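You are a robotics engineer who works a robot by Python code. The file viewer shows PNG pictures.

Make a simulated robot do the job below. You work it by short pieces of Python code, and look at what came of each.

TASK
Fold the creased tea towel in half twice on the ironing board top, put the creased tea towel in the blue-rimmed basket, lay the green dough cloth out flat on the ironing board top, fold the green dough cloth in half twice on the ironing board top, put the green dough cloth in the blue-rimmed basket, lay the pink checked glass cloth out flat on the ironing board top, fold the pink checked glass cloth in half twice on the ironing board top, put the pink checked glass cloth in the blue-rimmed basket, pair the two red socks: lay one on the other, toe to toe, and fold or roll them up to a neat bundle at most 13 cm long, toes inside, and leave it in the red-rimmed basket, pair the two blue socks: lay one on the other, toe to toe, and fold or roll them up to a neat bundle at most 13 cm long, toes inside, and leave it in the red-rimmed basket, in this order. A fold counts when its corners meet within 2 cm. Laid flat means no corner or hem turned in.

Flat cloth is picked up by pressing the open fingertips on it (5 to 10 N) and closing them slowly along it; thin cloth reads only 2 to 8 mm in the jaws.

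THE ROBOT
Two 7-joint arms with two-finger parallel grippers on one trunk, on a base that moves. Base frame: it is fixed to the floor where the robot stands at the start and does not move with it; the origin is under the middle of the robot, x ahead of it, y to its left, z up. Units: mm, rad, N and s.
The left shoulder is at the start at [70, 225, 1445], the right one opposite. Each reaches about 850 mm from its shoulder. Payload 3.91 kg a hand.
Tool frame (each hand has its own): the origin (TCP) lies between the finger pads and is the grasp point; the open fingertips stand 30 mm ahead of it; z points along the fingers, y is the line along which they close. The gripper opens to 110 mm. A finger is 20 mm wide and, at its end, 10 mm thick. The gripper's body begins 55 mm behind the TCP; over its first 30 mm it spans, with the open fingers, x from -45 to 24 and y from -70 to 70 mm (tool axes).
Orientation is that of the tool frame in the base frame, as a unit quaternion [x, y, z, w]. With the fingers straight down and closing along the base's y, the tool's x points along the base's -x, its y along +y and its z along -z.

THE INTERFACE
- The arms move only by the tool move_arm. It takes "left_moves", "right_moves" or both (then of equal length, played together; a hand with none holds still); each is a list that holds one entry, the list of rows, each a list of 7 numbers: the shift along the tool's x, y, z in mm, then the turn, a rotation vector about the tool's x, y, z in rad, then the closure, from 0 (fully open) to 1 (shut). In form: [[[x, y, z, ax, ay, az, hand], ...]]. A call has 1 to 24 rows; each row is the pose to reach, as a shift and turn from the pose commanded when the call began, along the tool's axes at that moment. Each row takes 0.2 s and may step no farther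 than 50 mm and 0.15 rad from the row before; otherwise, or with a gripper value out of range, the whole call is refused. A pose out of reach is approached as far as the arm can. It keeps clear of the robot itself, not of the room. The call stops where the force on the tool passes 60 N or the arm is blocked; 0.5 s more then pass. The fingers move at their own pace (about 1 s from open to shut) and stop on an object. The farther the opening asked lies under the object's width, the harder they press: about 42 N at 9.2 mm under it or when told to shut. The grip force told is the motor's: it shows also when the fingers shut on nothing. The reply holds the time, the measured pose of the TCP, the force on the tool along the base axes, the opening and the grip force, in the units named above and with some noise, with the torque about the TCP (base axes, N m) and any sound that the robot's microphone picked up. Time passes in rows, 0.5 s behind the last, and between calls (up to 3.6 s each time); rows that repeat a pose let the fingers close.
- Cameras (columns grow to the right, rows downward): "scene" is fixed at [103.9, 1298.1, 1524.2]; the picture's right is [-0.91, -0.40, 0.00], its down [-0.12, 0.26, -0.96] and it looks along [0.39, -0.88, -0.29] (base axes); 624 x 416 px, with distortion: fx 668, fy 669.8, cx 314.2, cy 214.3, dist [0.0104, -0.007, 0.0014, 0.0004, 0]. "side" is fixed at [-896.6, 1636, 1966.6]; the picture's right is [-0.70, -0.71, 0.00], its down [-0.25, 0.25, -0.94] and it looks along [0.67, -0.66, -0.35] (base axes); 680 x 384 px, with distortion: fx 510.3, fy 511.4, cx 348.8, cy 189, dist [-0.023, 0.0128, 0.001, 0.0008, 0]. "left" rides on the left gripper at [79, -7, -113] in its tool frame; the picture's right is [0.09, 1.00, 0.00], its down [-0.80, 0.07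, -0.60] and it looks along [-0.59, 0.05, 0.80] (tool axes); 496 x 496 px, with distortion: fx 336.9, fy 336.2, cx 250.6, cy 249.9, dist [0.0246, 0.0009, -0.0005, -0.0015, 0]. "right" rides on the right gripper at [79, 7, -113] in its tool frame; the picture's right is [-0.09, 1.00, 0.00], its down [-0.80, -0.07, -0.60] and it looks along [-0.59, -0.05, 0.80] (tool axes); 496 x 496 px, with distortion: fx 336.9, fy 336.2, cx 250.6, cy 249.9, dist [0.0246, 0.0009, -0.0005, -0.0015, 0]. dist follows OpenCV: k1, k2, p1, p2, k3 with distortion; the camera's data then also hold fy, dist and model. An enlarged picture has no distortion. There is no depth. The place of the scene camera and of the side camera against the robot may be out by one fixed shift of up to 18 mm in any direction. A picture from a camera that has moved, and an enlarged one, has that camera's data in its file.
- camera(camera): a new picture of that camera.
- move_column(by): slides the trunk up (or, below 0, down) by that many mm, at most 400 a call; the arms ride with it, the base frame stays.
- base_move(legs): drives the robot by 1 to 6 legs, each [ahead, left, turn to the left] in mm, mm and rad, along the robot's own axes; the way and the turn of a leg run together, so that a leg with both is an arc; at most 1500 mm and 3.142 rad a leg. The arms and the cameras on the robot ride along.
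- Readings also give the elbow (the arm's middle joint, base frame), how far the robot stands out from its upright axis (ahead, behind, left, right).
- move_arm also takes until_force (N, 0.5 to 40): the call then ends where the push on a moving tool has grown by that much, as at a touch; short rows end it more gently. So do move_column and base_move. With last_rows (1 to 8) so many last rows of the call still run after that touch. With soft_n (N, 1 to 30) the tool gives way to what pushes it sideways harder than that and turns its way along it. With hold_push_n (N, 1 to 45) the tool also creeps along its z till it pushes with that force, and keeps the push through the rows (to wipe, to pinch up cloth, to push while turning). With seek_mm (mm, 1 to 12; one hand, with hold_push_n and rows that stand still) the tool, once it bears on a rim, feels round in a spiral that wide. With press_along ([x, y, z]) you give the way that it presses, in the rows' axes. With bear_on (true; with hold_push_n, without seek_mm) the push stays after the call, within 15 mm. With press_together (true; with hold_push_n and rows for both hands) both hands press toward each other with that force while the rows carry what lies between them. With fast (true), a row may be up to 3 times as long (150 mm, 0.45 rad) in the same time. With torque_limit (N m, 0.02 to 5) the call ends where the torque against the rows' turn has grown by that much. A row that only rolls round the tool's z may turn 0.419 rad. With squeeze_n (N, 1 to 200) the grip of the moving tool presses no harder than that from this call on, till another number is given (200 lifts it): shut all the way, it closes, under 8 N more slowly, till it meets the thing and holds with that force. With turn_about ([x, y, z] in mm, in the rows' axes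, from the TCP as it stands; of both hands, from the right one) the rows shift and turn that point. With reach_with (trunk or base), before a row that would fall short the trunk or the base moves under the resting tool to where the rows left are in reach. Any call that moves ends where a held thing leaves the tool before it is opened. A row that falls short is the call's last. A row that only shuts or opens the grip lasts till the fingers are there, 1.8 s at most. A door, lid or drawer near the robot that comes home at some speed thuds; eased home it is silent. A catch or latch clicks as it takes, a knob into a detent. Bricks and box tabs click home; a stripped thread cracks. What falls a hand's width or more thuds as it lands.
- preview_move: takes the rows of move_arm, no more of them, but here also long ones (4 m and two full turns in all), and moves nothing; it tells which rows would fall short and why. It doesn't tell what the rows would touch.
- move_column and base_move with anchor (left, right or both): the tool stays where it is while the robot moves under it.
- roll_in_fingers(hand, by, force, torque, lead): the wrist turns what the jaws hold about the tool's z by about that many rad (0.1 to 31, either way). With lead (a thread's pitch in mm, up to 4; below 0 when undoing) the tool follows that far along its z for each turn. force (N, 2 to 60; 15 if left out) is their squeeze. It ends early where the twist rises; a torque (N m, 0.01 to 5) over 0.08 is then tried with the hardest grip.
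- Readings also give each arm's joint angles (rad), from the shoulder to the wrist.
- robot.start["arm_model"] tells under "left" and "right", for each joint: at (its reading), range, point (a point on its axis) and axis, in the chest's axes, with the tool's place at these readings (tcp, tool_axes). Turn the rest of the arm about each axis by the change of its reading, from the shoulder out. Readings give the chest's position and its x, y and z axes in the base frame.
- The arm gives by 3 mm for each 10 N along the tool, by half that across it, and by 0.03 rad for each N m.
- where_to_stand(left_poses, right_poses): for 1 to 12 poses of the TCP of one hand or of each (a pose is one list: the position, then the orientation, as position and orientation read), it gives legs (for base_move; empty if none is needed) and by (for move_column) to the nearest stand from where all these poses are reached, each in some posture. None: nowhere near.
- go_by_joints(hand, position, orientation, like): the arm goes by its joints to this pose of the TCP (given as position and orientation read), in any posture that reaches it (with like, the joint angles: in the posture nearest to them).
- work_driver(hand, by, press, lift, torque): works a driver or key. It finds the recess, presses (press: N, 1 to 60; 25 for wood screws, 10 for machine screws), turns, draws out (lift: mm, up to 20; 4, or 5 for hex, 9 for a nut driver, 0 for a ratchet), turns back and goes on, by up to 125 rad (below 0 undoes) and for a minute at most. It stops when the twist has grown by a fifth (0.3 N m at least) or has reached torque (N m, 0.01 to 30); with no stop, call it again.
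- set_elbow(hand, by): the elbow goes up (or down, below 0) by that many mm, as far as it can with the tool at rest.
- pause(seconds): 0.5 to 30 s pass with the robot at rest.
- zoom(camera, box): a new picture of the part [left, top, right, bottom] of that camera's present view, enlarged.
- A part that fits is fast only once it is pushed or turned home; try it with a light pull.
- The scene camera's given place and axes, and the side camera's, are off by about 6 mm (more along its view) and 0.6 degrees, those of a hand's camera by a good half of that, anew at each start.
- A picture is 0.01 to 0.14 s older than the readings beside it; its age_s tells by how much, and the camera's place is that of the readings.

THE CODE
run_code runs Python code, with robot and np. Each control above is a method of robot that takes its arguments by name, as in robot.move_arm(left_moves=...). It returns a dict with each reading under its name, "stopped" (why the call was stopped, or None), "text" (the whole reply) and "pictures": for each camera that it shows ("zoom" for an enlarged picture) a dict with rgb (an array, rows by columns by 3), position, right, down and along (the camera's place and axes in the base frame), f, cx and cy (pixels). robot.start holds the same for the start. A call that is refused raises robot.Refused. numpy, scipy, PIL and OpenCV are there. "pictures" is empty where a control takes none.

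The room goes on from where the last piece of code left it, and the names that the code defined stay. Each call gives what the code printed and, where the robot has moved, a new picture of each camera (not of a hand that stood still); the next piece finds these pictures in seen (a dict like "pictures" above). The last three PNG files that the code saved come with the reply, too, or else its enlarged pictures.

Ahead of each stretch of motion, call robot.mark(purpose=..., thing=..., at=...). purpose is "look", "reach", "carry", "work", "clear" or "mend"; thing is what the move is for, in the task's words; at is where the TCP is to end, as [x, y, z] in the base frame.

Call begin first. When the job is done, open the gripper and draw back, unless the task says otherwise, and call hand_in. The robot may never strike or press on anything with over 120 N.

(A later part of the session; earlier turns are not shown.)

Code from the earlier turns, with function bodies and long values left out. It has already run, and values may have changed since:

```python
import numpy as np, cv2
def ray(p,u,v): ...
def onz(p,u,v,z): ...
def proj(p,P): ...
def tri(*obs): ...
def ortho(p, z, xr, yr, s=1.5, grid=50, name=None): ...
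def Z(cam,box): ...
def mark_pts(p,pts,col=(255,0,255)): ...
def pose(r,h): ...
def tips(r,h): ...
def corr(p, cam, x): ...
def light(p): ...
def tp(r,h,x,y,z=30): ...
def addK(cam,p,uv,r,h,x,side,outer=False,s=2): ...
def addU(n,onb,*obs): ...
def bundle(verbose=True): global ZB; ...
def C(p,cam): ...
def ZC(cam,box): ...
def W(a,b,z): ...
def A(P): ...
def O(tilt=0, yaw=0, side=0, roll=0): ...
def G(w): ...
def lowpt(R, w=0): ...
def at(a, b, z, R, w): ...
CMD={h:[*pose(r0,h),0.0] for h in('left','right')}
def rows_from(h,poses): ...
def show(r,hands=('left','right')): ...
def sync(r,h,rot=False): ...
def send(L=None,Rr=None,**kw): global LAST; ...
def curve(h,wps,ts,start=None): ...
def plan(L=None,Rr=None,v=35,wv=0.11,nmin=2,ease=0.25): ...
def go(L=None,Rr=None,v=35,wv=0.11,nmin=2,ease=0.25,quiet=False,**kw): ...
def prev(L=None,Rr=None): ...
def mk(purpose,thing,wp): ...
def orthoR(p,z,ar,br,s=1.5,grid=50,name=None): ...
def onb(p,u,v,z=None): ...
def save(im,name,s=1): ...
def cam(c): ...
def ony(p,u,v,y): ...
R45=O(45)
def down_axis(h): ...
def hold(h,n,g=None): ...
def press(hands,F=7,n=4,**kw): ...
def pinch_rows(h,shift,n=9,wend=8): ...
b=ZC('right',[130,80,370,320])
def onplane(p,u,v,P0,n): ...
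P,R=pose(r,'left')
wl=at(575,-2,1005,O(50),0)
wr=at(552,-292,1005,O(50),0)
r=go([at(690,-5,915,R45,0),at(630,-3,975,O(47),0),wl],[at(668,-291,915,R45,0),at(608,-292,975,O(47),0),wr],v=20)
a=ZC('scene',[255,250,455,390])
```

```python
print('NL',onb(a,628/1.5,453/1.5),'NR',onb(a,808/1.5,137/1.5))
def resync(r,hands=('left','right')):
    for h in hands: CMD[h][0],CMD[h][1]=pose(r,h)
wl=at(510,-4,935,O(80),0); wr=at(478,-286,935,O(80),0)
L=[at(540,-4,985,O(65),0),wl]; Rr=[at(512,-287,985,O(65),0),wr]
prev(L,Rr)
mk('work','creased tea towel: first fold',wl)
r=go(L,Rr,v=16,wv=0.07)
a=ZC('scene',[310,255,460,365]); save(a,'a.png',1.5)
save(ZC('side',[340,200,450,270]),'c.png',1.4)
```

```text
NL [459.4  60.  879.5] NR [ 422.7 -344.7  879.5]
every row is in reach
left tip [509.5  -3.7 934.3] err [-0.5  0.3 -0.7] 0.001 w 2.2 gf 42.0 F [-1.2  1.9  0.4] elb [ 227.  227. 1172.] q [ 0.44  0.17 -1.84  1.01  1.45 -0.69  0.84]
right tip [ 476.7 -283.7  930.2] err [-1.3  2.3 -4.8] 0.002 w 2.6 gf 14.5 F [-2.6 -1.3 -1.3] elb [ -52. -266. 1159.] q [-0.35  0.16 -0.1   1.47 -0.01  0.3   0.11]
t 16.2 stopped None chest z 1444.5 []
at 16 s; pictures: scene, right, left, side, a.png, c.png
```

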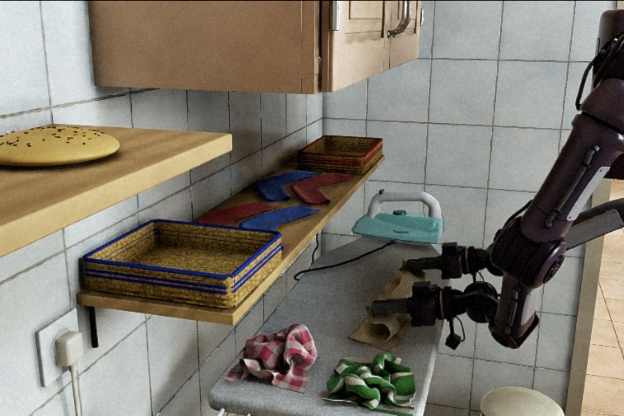

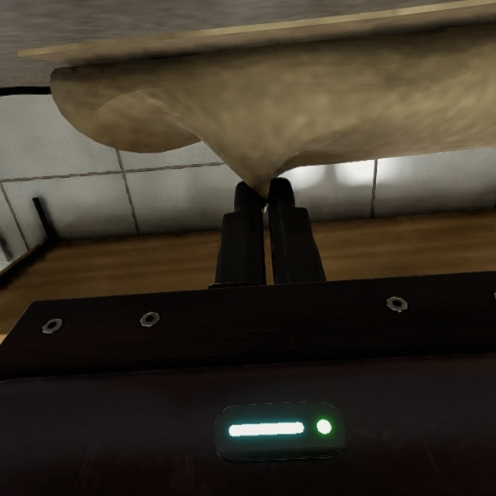

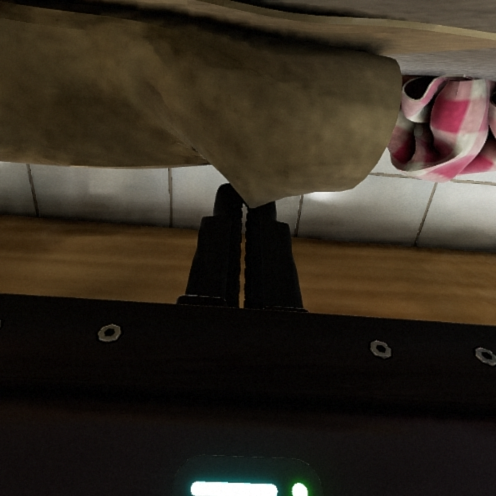

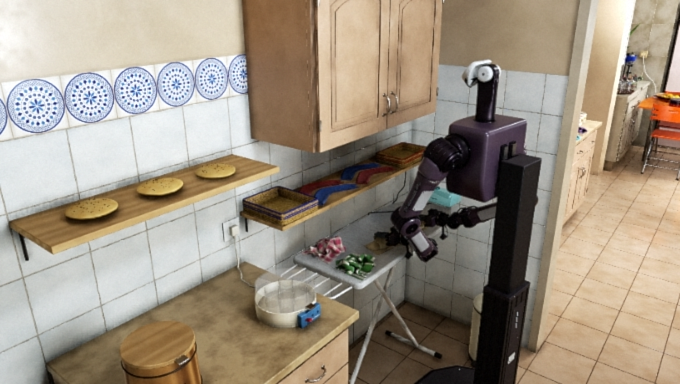

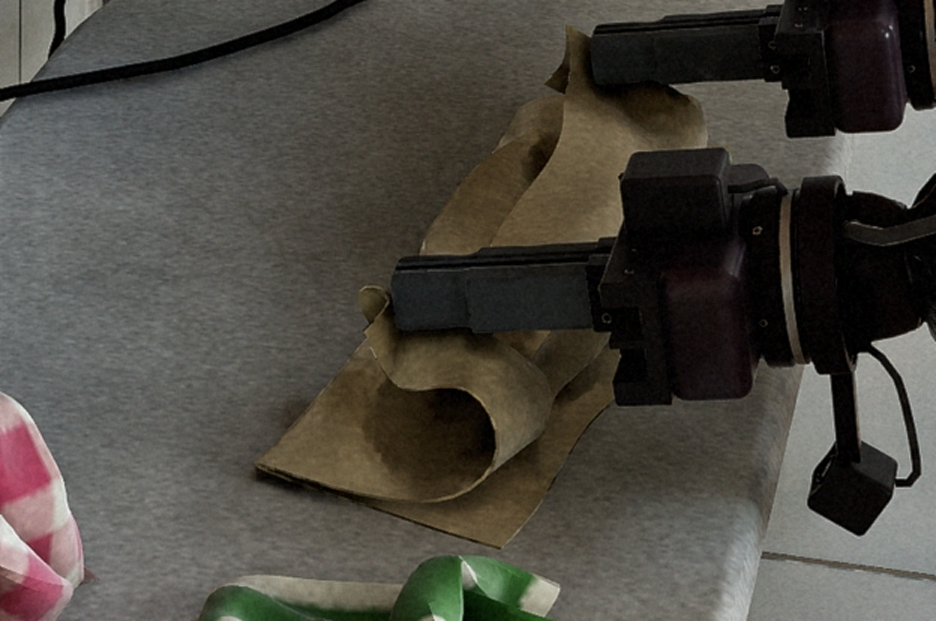

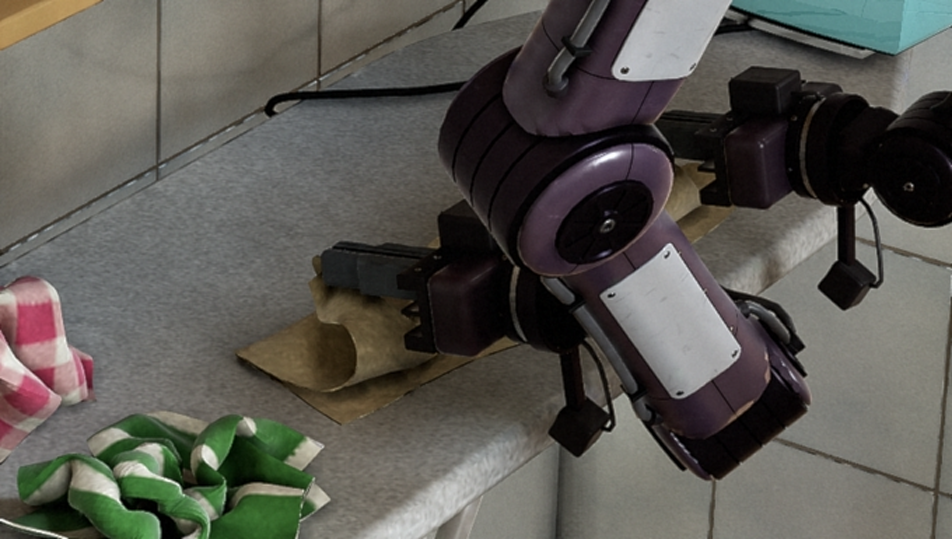

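```python
print('NL',onb(a,500/1.5,547/1.5,881),'crease',onb(a,256/1.5,467/1.5,883))
b_=ZC('scene',[335,290,439,360]); save(b_,'a.png',1.7)
c_=ZC('side',[355,225,425,265]); save(c_,'b.png',1.5)
n=W(0,1,0)
for u,v in((256,467),(330,490),(400,500),(450,497),(488,470),(494,425),(470,395),(430,388),(398,385),(372,350),(365,325)):
    print(A(onplane(a,u/1.5,v/1.5,W(0,40,0),n)).round())
orthoR(a,882,(360,640),(-420,120),s=1.8,name='c.png');
```

```text
NL [459.8  62.  881. ] crease [555.7  30.  883. ]
[553.  40. 888.]
[526.  40. 883.]
[500.  40. 883.]
[482.  40. 886.]
[468.  40. 899.]
[467.  40. 917.]
[476.  40. 927.]
[490.  40. 928.]
[502.  40. 928.]
[512.  40. 940.]
[515.  40. 950.]
at 16 s; pictures: a.png, b.png, c.png
```

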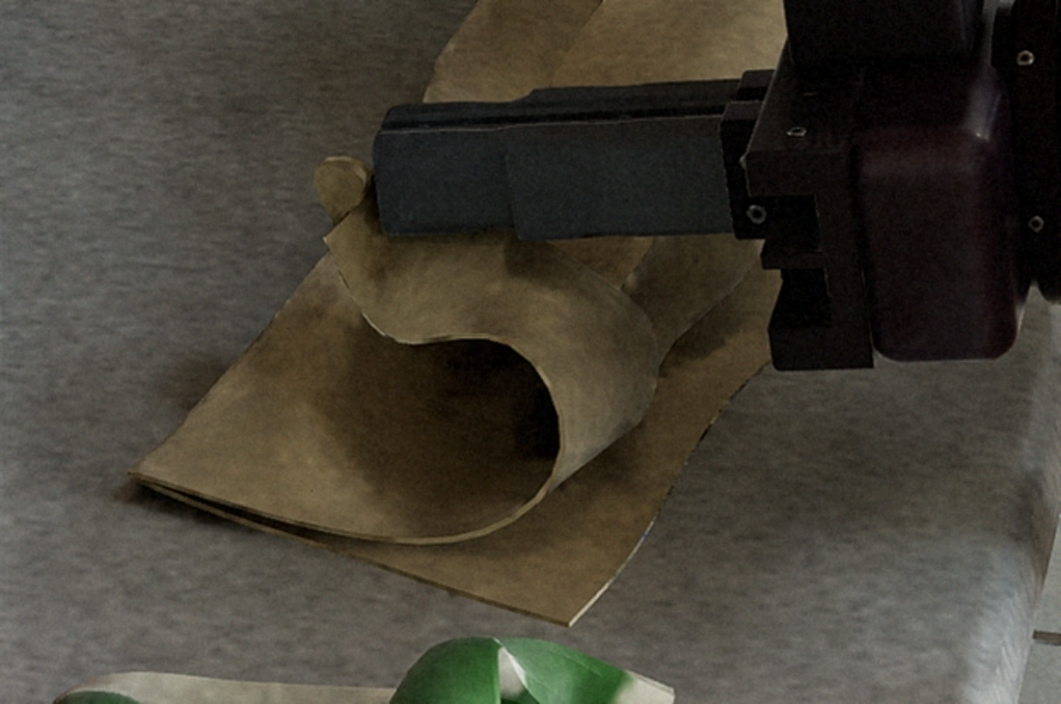

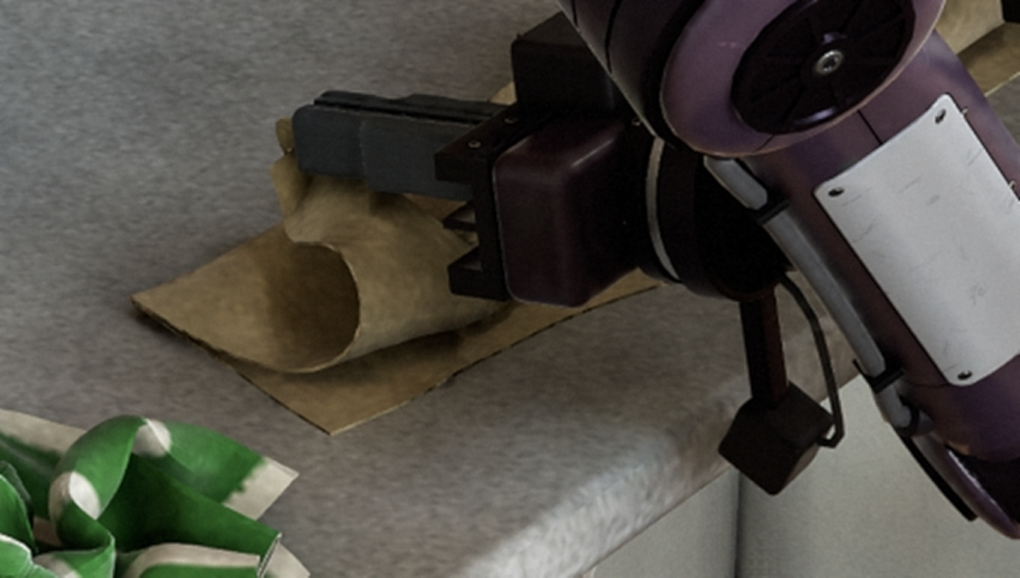

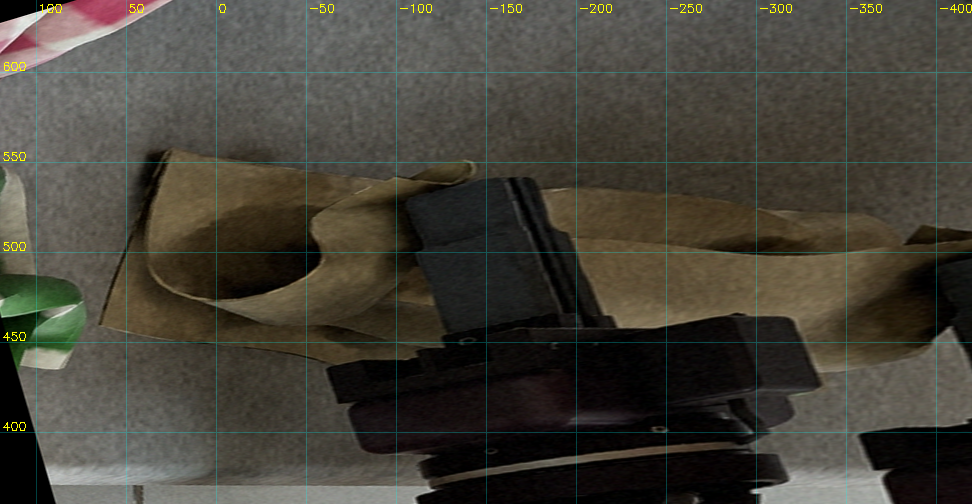

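```python
wl=at(655,-4,982,O(70),0); wr=at(622,-286,984,O(70),0)
L=[at(565,-4,990,O(75),0),at(610,-4,1000,O(72),0),wl]; Rr=[at(532,-286,992,O(75),0),at(577,-286,1002,O(72),0),wr]
mk('mend','creased tea towel: move the crease to the middle',wl)
r=go(L,Rr,v=18,wv=0.07)
a=ZC('scene',[290,255,450,365]); save(a,'a.png',1.5)
orthoR(a,882,(360,700),(-420,120),s=1.8,name='c.png');
save(ZC('side',[330,200,440,270]),'b.png',1.4)
```

```text
left tip [654.1  -3.2 981.3] err [-1.   0.8 -0.8] 0.005 w 2.2 gf 42.6 F [-2.3  0.6  2.6] elb [ 261.  251. 1194.] q [ 0.53  0.27 -1.33  1.16  0.87 -0.66  0.81]
right tip [ 620.9 -283.7  979.3] err [-1.2  2.1 -4.9] 0.008 w 2.6 gf 14.4 F [-1.7  0.  -2.2] elb [  64. -272. 1149.] q [ 0.04  0.13 -0.13  1.37 -0.06 -0.16  0.13]
t 19.1 stopped None chest z 1445.4 []
at 20 s; pictures: scene, right, left, side, a.png, c.png, b.png
```

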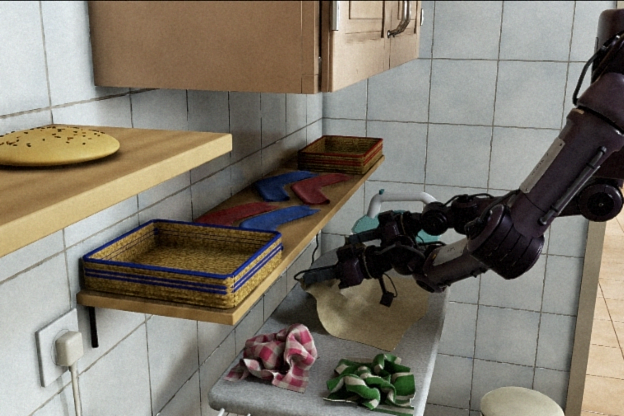

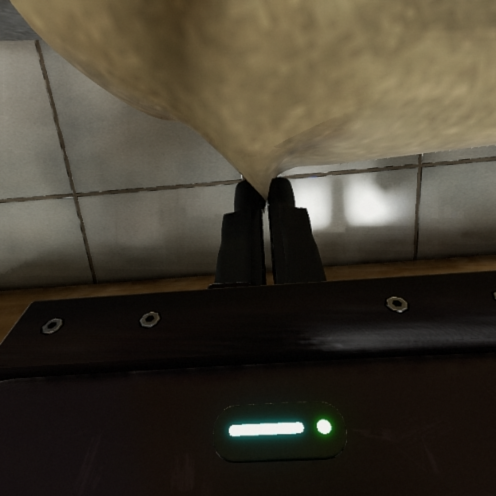

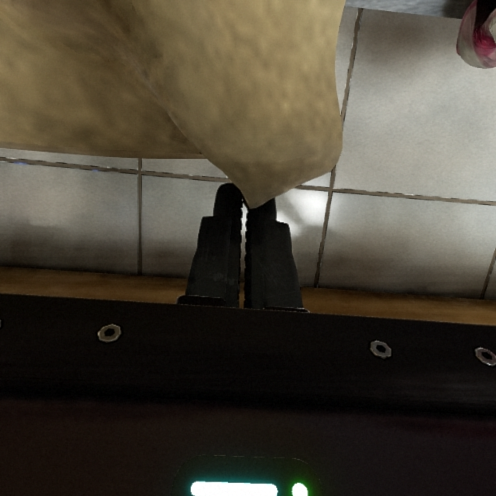

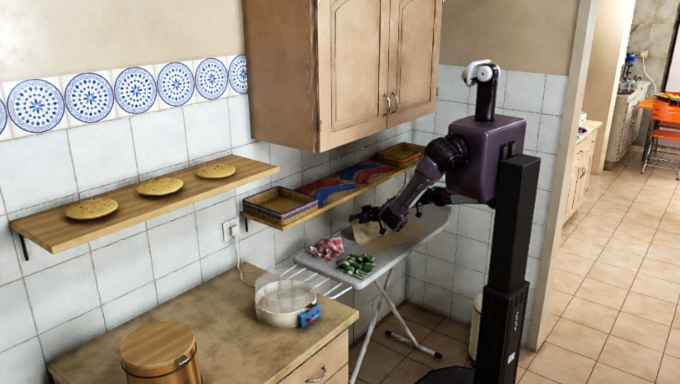

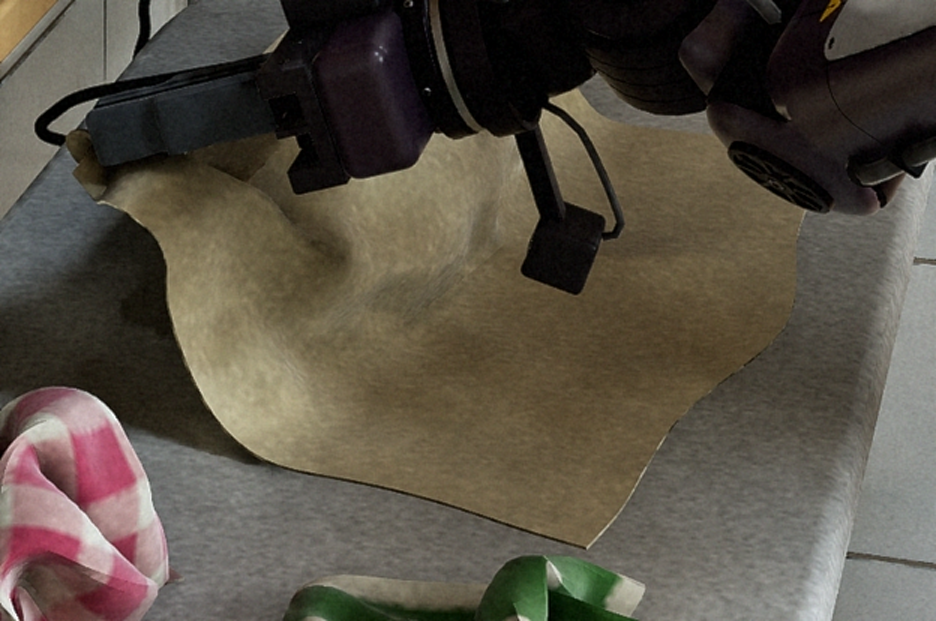

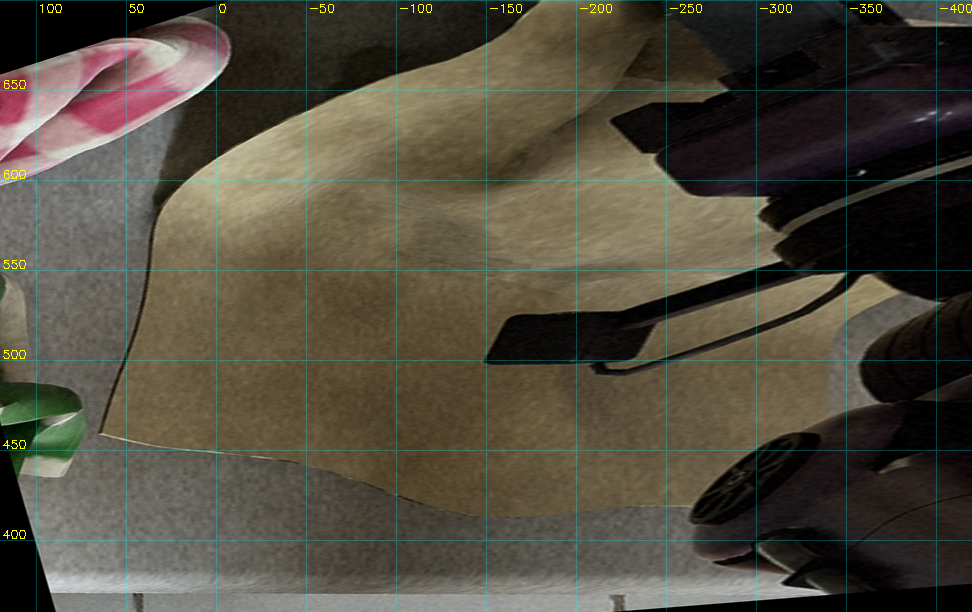

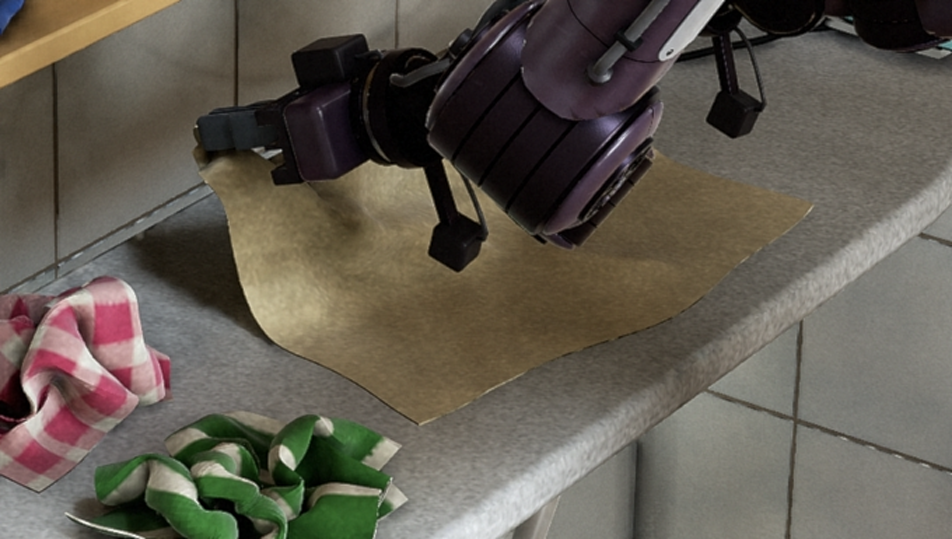

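```python
wl=at(600,-4,948,O(70),0); wr=at(567,-286,952,O(70),0)
L=[at(642,-4,962,O(70),0),wl]; Rr=[at(609,-286,964,O(70),0),wr]
mk('work','creased tea towel: first fold',wl)
r=go(L,Rr,v=12,wv=0.07)
a=ZC('scene',[300,260,450,365]); save(a,'a.png',1.5)
orthoR(a,882,(360,700),(-420,120),s=1.8,name='c.png');
save(ZC('side',[330,200,440,270]),'b.png',1.4)
```

```text
left tip [599.6  -3.5 946.8] err [-0.5  0.5 -1.3] 0.004 w 2.2 gf 42.1 F [-0.9  0.9  2.6] elb [ 239.  251. 1180.] q [ 0.45  0.26 -1.42  1.16  1.01 -0.64  0.79]
right tip [ 564.6 -284.   947. ] err [-2.5  1.9 -5.1] 0.005 w 2.6 gf 14.8 F [-0.  -0.2 -1.4] elb [  16. -272. 1147.] q [-0.12  0.15 -0.12  1.44 -0.05 -0.07  0.13]
t 22.6 stopped None chest z 1444.5 []
at 23 s; pictures: scene, right, left, side, a.png, c.png, b.png
```

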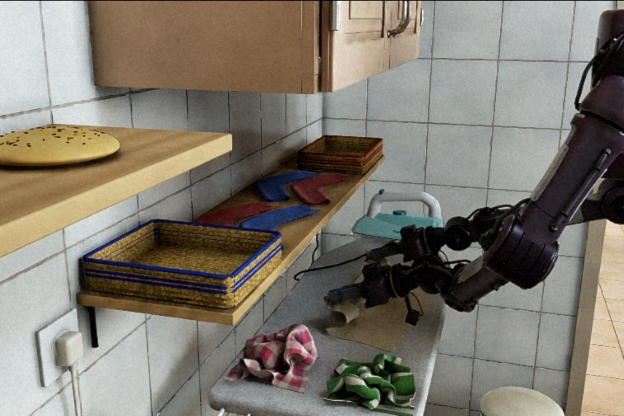

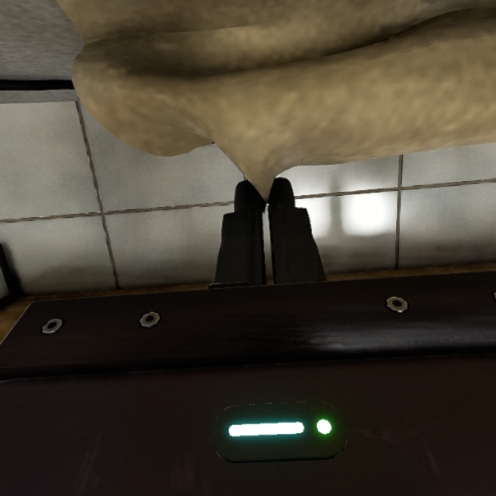

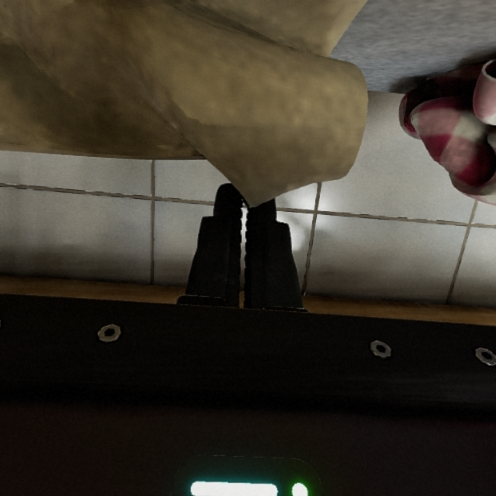

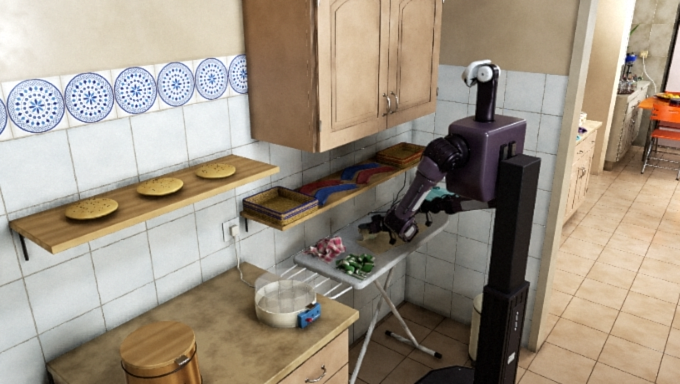

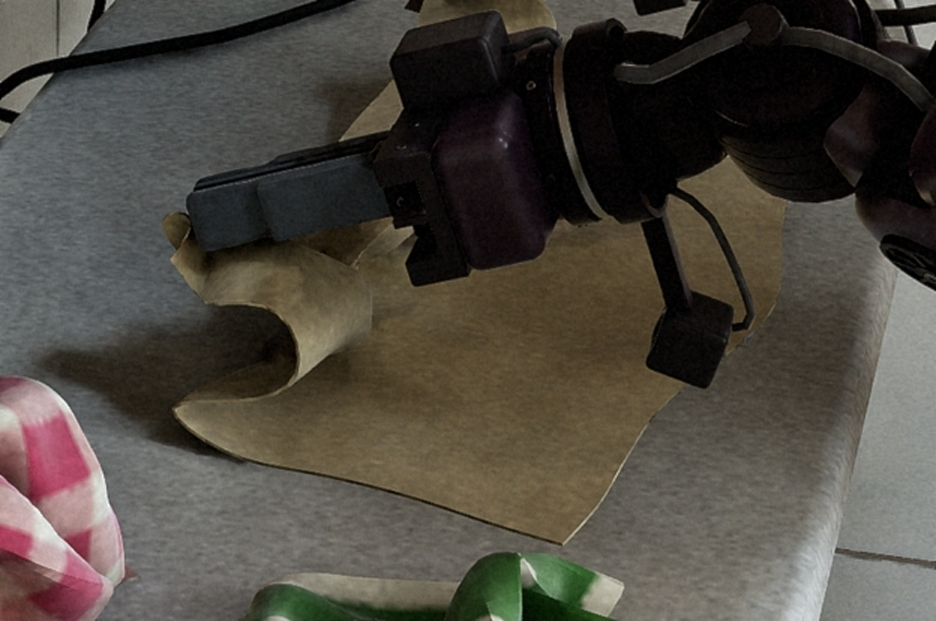

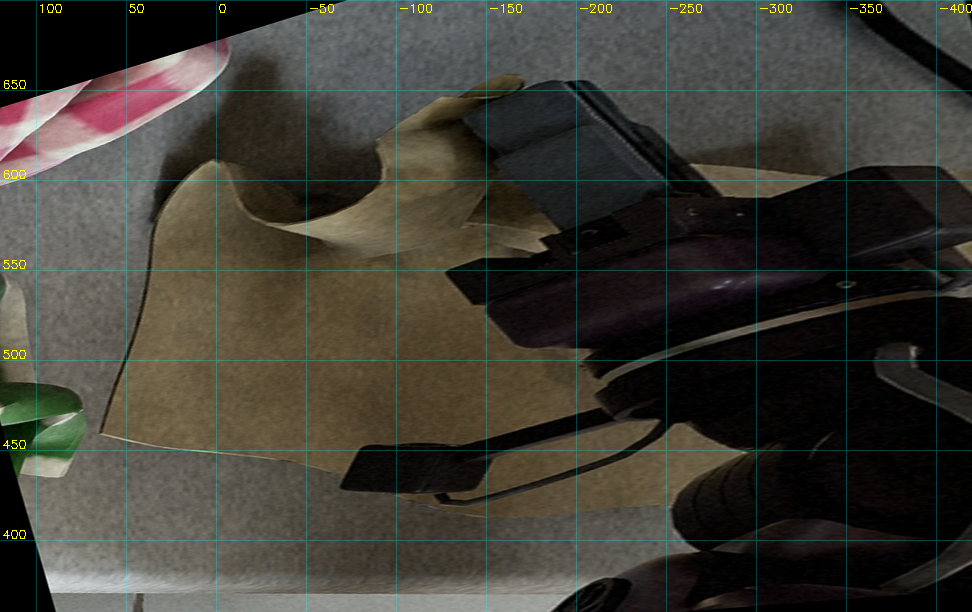

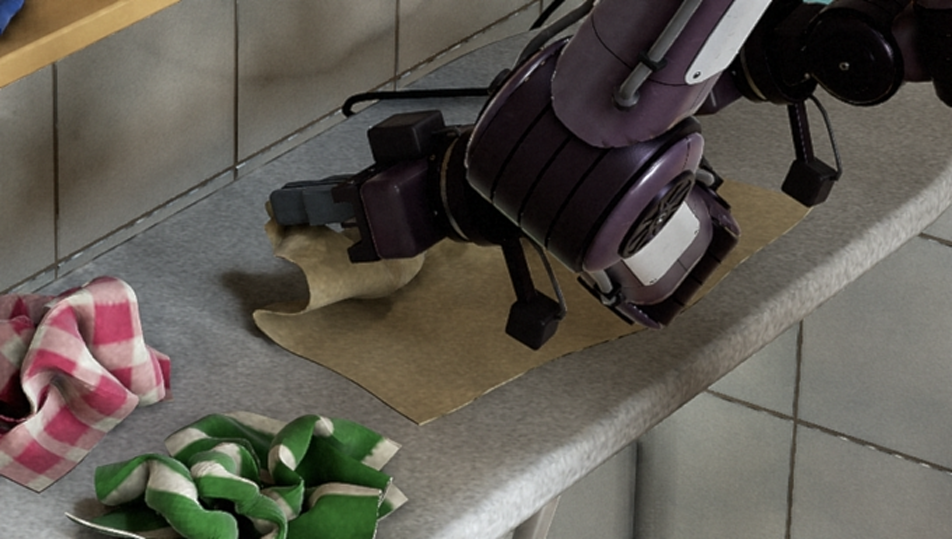

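```python
wl=at(535,-4,918,O(67),0); wr=at(502,-286,921,O(67),0)
L=[at(578,-4,922,O(67),0),wl]; Rr=[at(545,-286,925,O(67),0),wr]
mk('work','creased tea towel: first fold',wl)
r=go(L,Rr,v=12,wv=0.07)
a=ZC('scene',[310,260,450,365]); save(a,'a.png',1.5)
orthoR(a,882,(360,700),(-420,120),s=1.8,name='c.png');
save(ZC('side',[340,200,440,270]),'b.png',1.4)
```

```text
left tip [534.   -3.3 917.3] err [-1.1  0.8 -0.8] 0.006 w 2.2 gf 41.8 F [-0.6 -0.2  2.7] elb [ 208.  257. 1167.] q [ 0.34  0.26 -1.46  1.22  1.11 -0.63  0.73]
right tip [ 500.3 -284.5  916.4] err [-1.8  1.5 -4.6] 0.003 w 2.6 gf 14.6 F [-1.7 -0.5 -2.1] elb [ -31. -272. 1155.] q [-0.28  0.17 -0.11  1.52 -0.04 -0.04  0.13]
t 24.7 stopped None chest z 1444.5 []
at 25 s; pictures: scene, right, left, side, a.png, c.png, b.png
```

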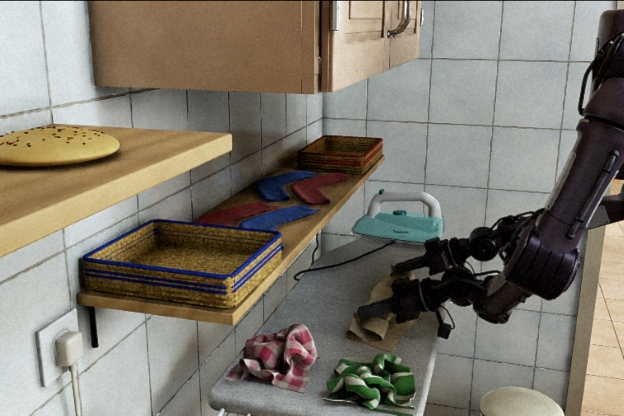

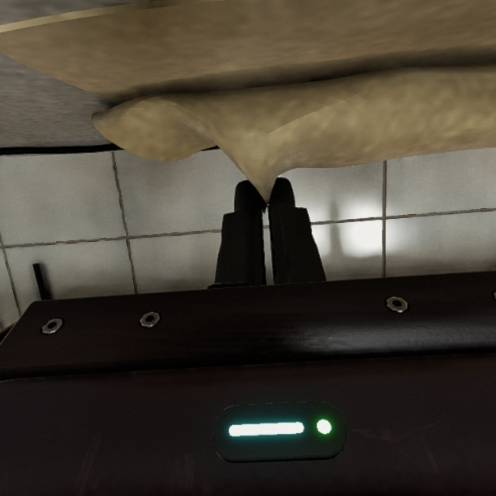

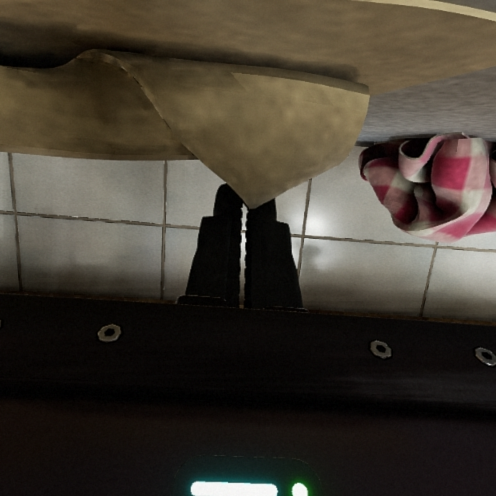

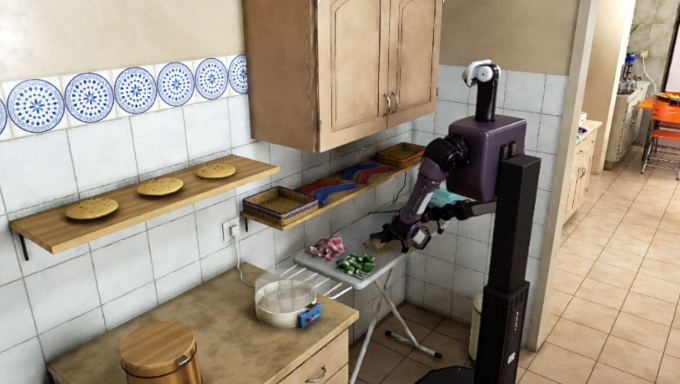

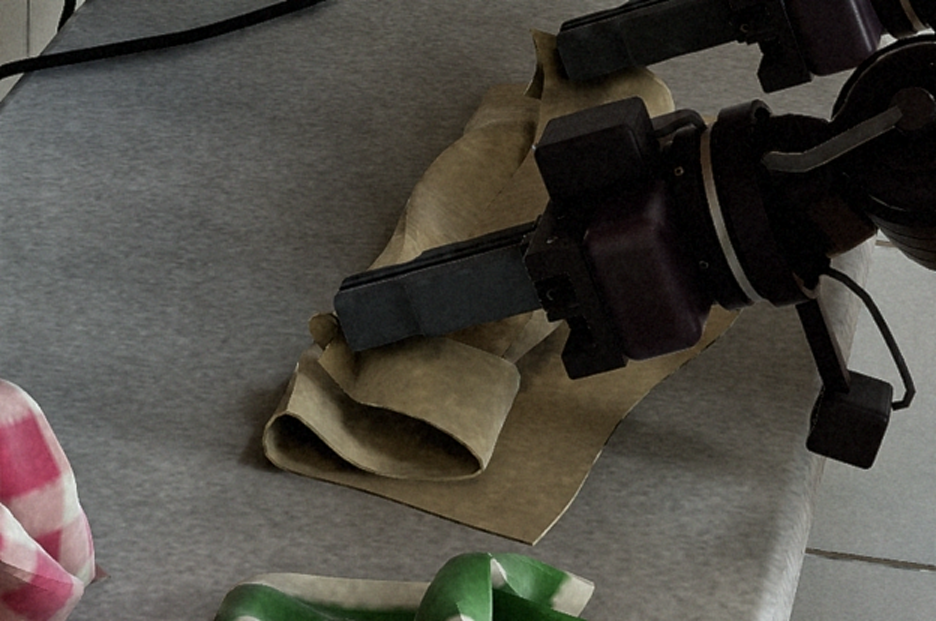

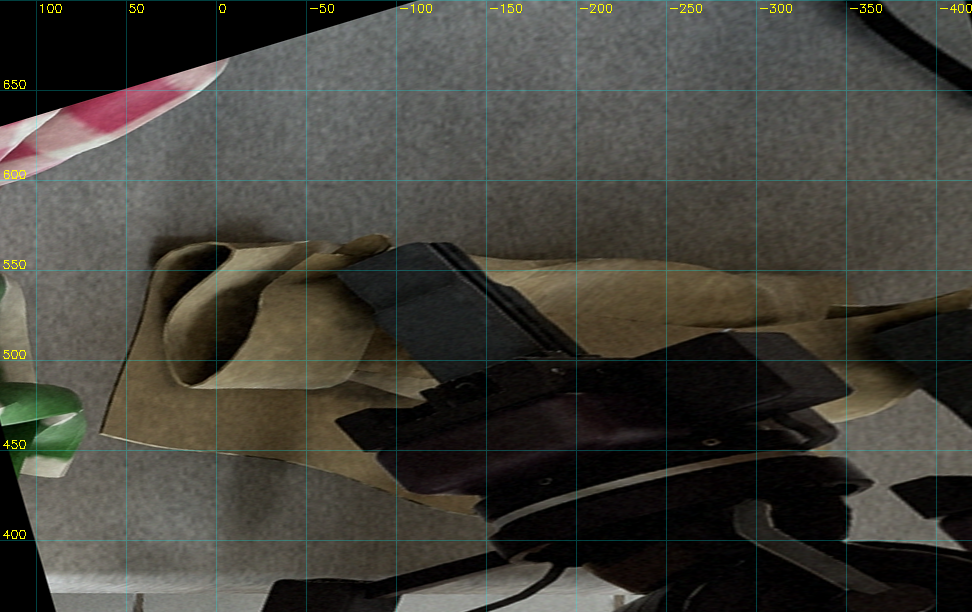

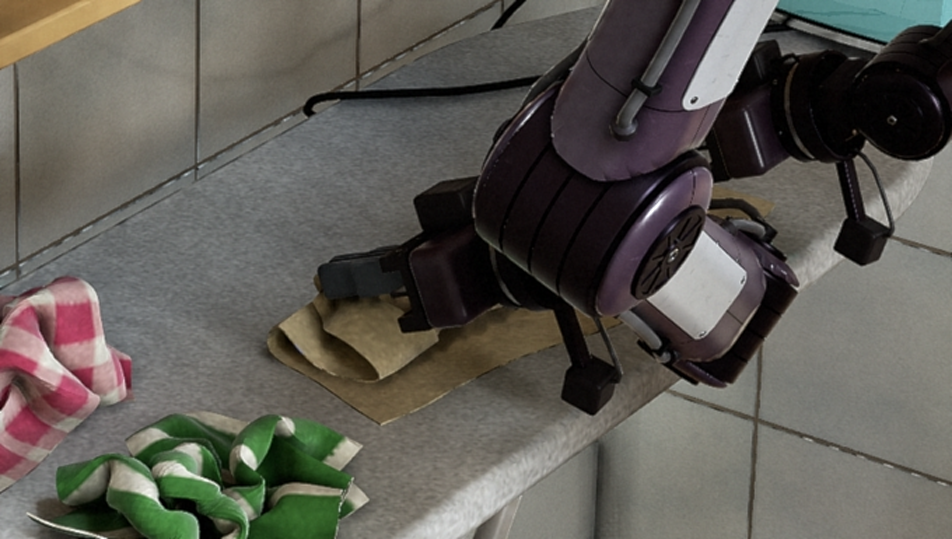

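```python
s_=cam('scene'); print('iron',onb(s_,352,233),onb(s_,435,246))
wl=at(590,-30,1178,O(85),0); wr=at(590,-312,1182,O(85),0)
L=[at(520,-6,1010,O(75),0),at(505,-14,1130,O(85),0),at(530,-22,1178,O(85),0),wl]; Rr=[at(495,-288,1014,O(75),0),at(490,-296,1134,O(85),0),at(525,-304,1182,O(85),0),wr]
prev(L,Rr)
mk('mend','creased tea towel: lift it to hang',wl)
r=go(L,Rr,v=25,wv=0.07)
a=ZC('scene',[250,160,490,380]); save(a,'a.png',1.5)
save(ZC('side',[310,160,470,280]),'b.png',1.4)
```

```text
iron [ 703.3 -672.5  879.5] [ 442.2 -622.3  879.5]
every row is in reach
left tip [ 589.7  -30.  1177.6] err [-0.3  0.  -0.4] 0.001 w 2.2 gf 42.3 F [-2.8 -0.2  0.9] elb [ 164.  221. 1151.] q [ 0.17  0.11 -0.93  1.76  1.1  -0.35 -0.09]
right tip [ 588.2 -309.9 1177.5] err [-1.9  2.1 -4.5] 0.003 w 2.6 gf 14.9 F [-1.3  1.  -0.3] elb [  10. -301. 1153.] q [-0.13  0.24 -0.03  1.93 -0.11 -0.28  0.26]
t 28.6 stopped None chest z 1444.7 []
at 29 s; pictures: scene, right, left, side, a.png, b.png
```

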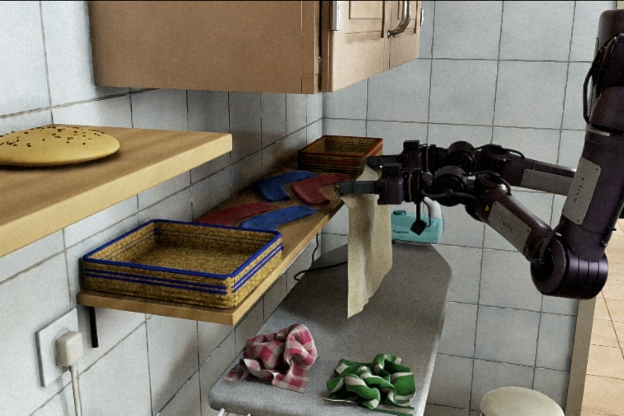

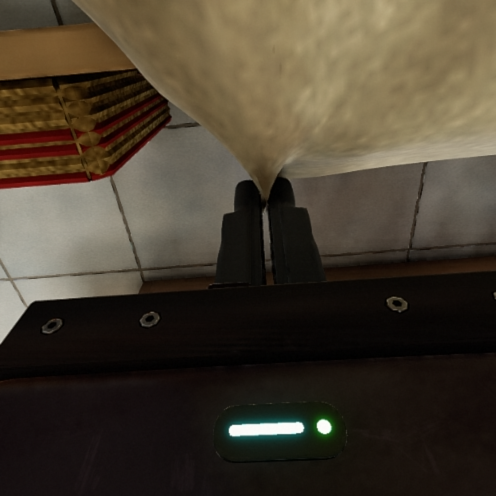

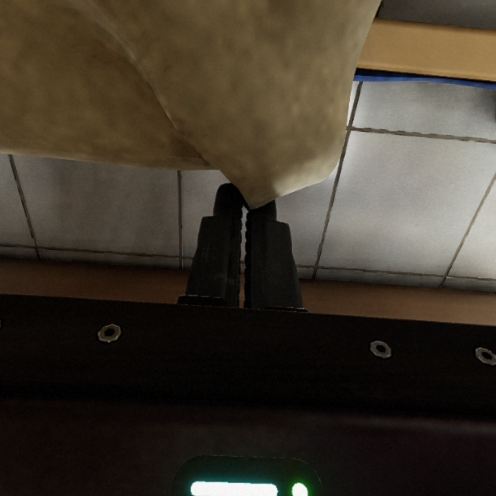

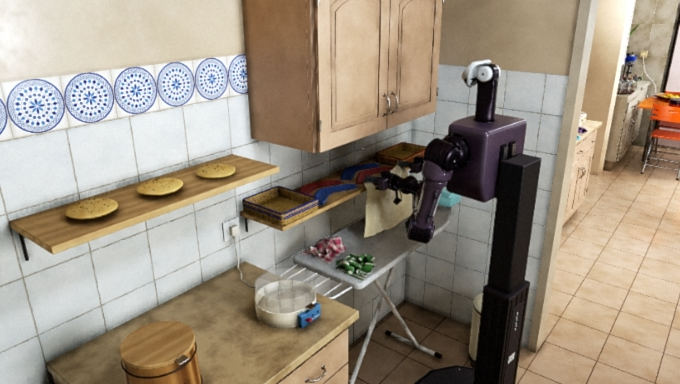

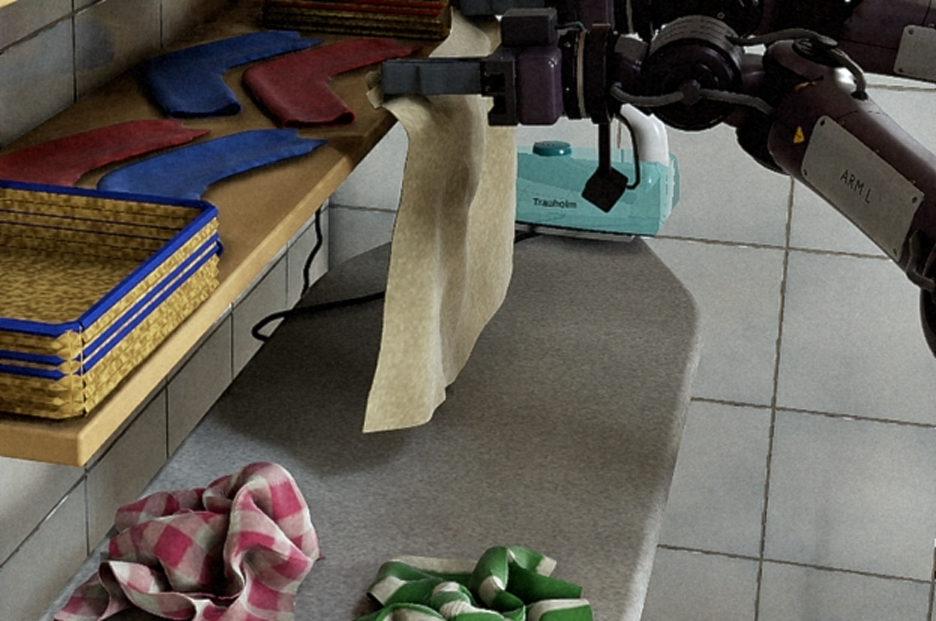

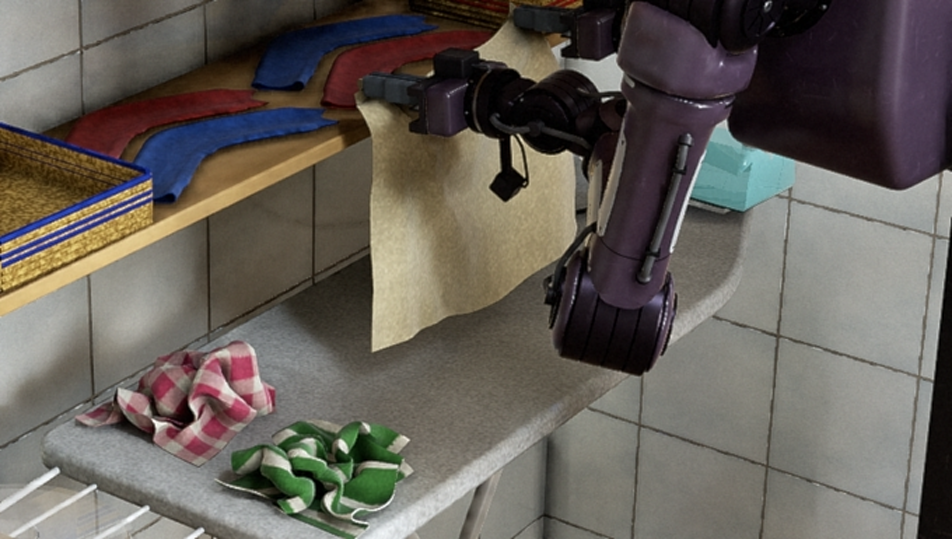

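```python
b_=ZC('side',[310,160,470,280])
def T2(p,uv,s,q,uv2,s2):
    P,e=tri((p,uv[0]/s,uv[1]/s),(q,uv2[0]/s2,uv2[1]/s2)); return A(P).round(1),e
print(T2(a,(363,433),1.5,b_,(372,353),1.4))
n=W(1,0,0)
for uv in((372,353),(410,338),(450,318),(490,305),(530,275),(555,262)): print(A(onplane(b_,uv[0]/1.4,uv[1]/1.4,W(555,0,0),n)).round())
SOCK_S=ZC('scene',[185,150,360,240]); SOCK_D=ZC('side',[290,150,400,215])
```

```text
(array([612.2, -76.2, 872.7]), [10.1, 10.1])
[555.   6. 911.]
[555. -63. 901.]
[ 555. -140.  895.]
[ 555. -221.  880.]
[ 555. -305.  886.]
[ 555. -360.  883.]
at 32 s; pictures: 069_zoom.png, 070_zoom.png, 071_zoom.png
```

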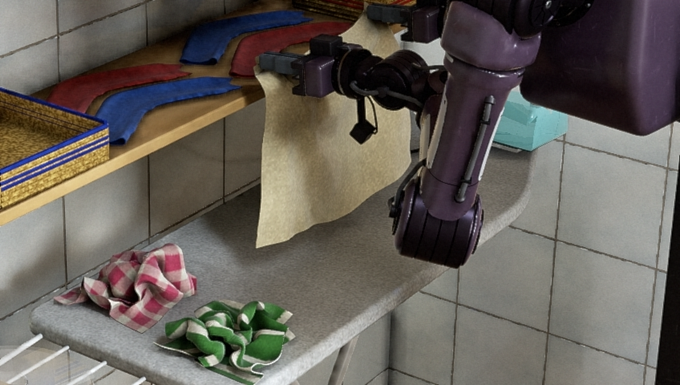

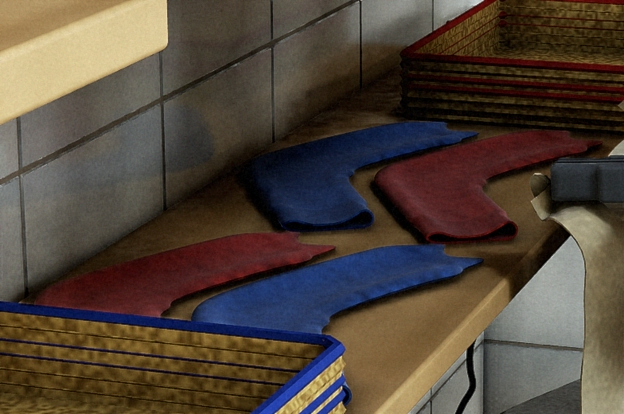

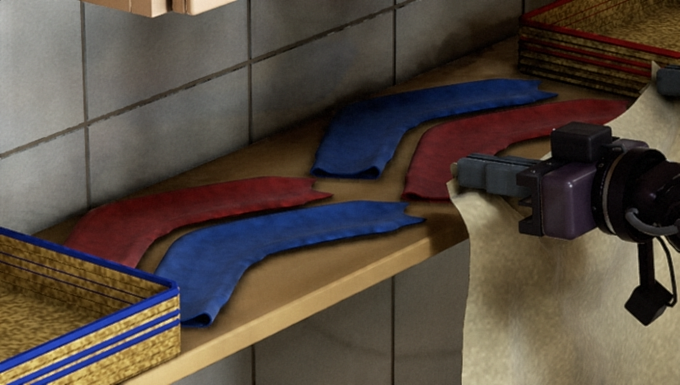

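```python
wl=at(445,-30,1012,O(70),0); wr=at(445,-312,1016,O(70),0)
L=[at(577,-30,1154,O(85),0),at(535,-30,1112,O(80),0),wl]; Rr=[at(577,-312,1158,O(85),0),at(535,-312,1116,O(80),0),wr]
prev(L,Rr)
mk('work','creased tea towel: lay the lower half',wl)
r=go(L,Rr,v=16,wv=0.07)
a=ZC('scene',[310,220,490,370]); save(a,'a.png',1.5)
orthoR(a,882,(360,700),(-460,120),s=1.7,name='c.png');
save(ZC('side',[330,180,460,270]),'b.png',1.4)
```

```text
every row is in reach
left tip [ 443.8  -29.9 1011.5] err [-1.2  0.  -0.6] 0.004 w 2.2 gf 42.0 F [-1.1 -1.3  0.5] elb [  72.  238. 1147.] q [-0.14  0.13 -1.08  1.67  1.22 -0.26  0.06]
right tip [ 442.9 -310.  1011.2] err [-2.2  2.  -5. ] 0.006 w 2.6 gf 14.2 F [-1.1  2.1 -0.5] elb [-110. -291. 1189.] q [-0.56  0.26  0.    1.94 -0.08 -0.12  0.22]
t 35.4 stopped None chest z 1444.9 []
at 36 s; pictures: scene, right, left, side, a.png, c.png, b.png
```

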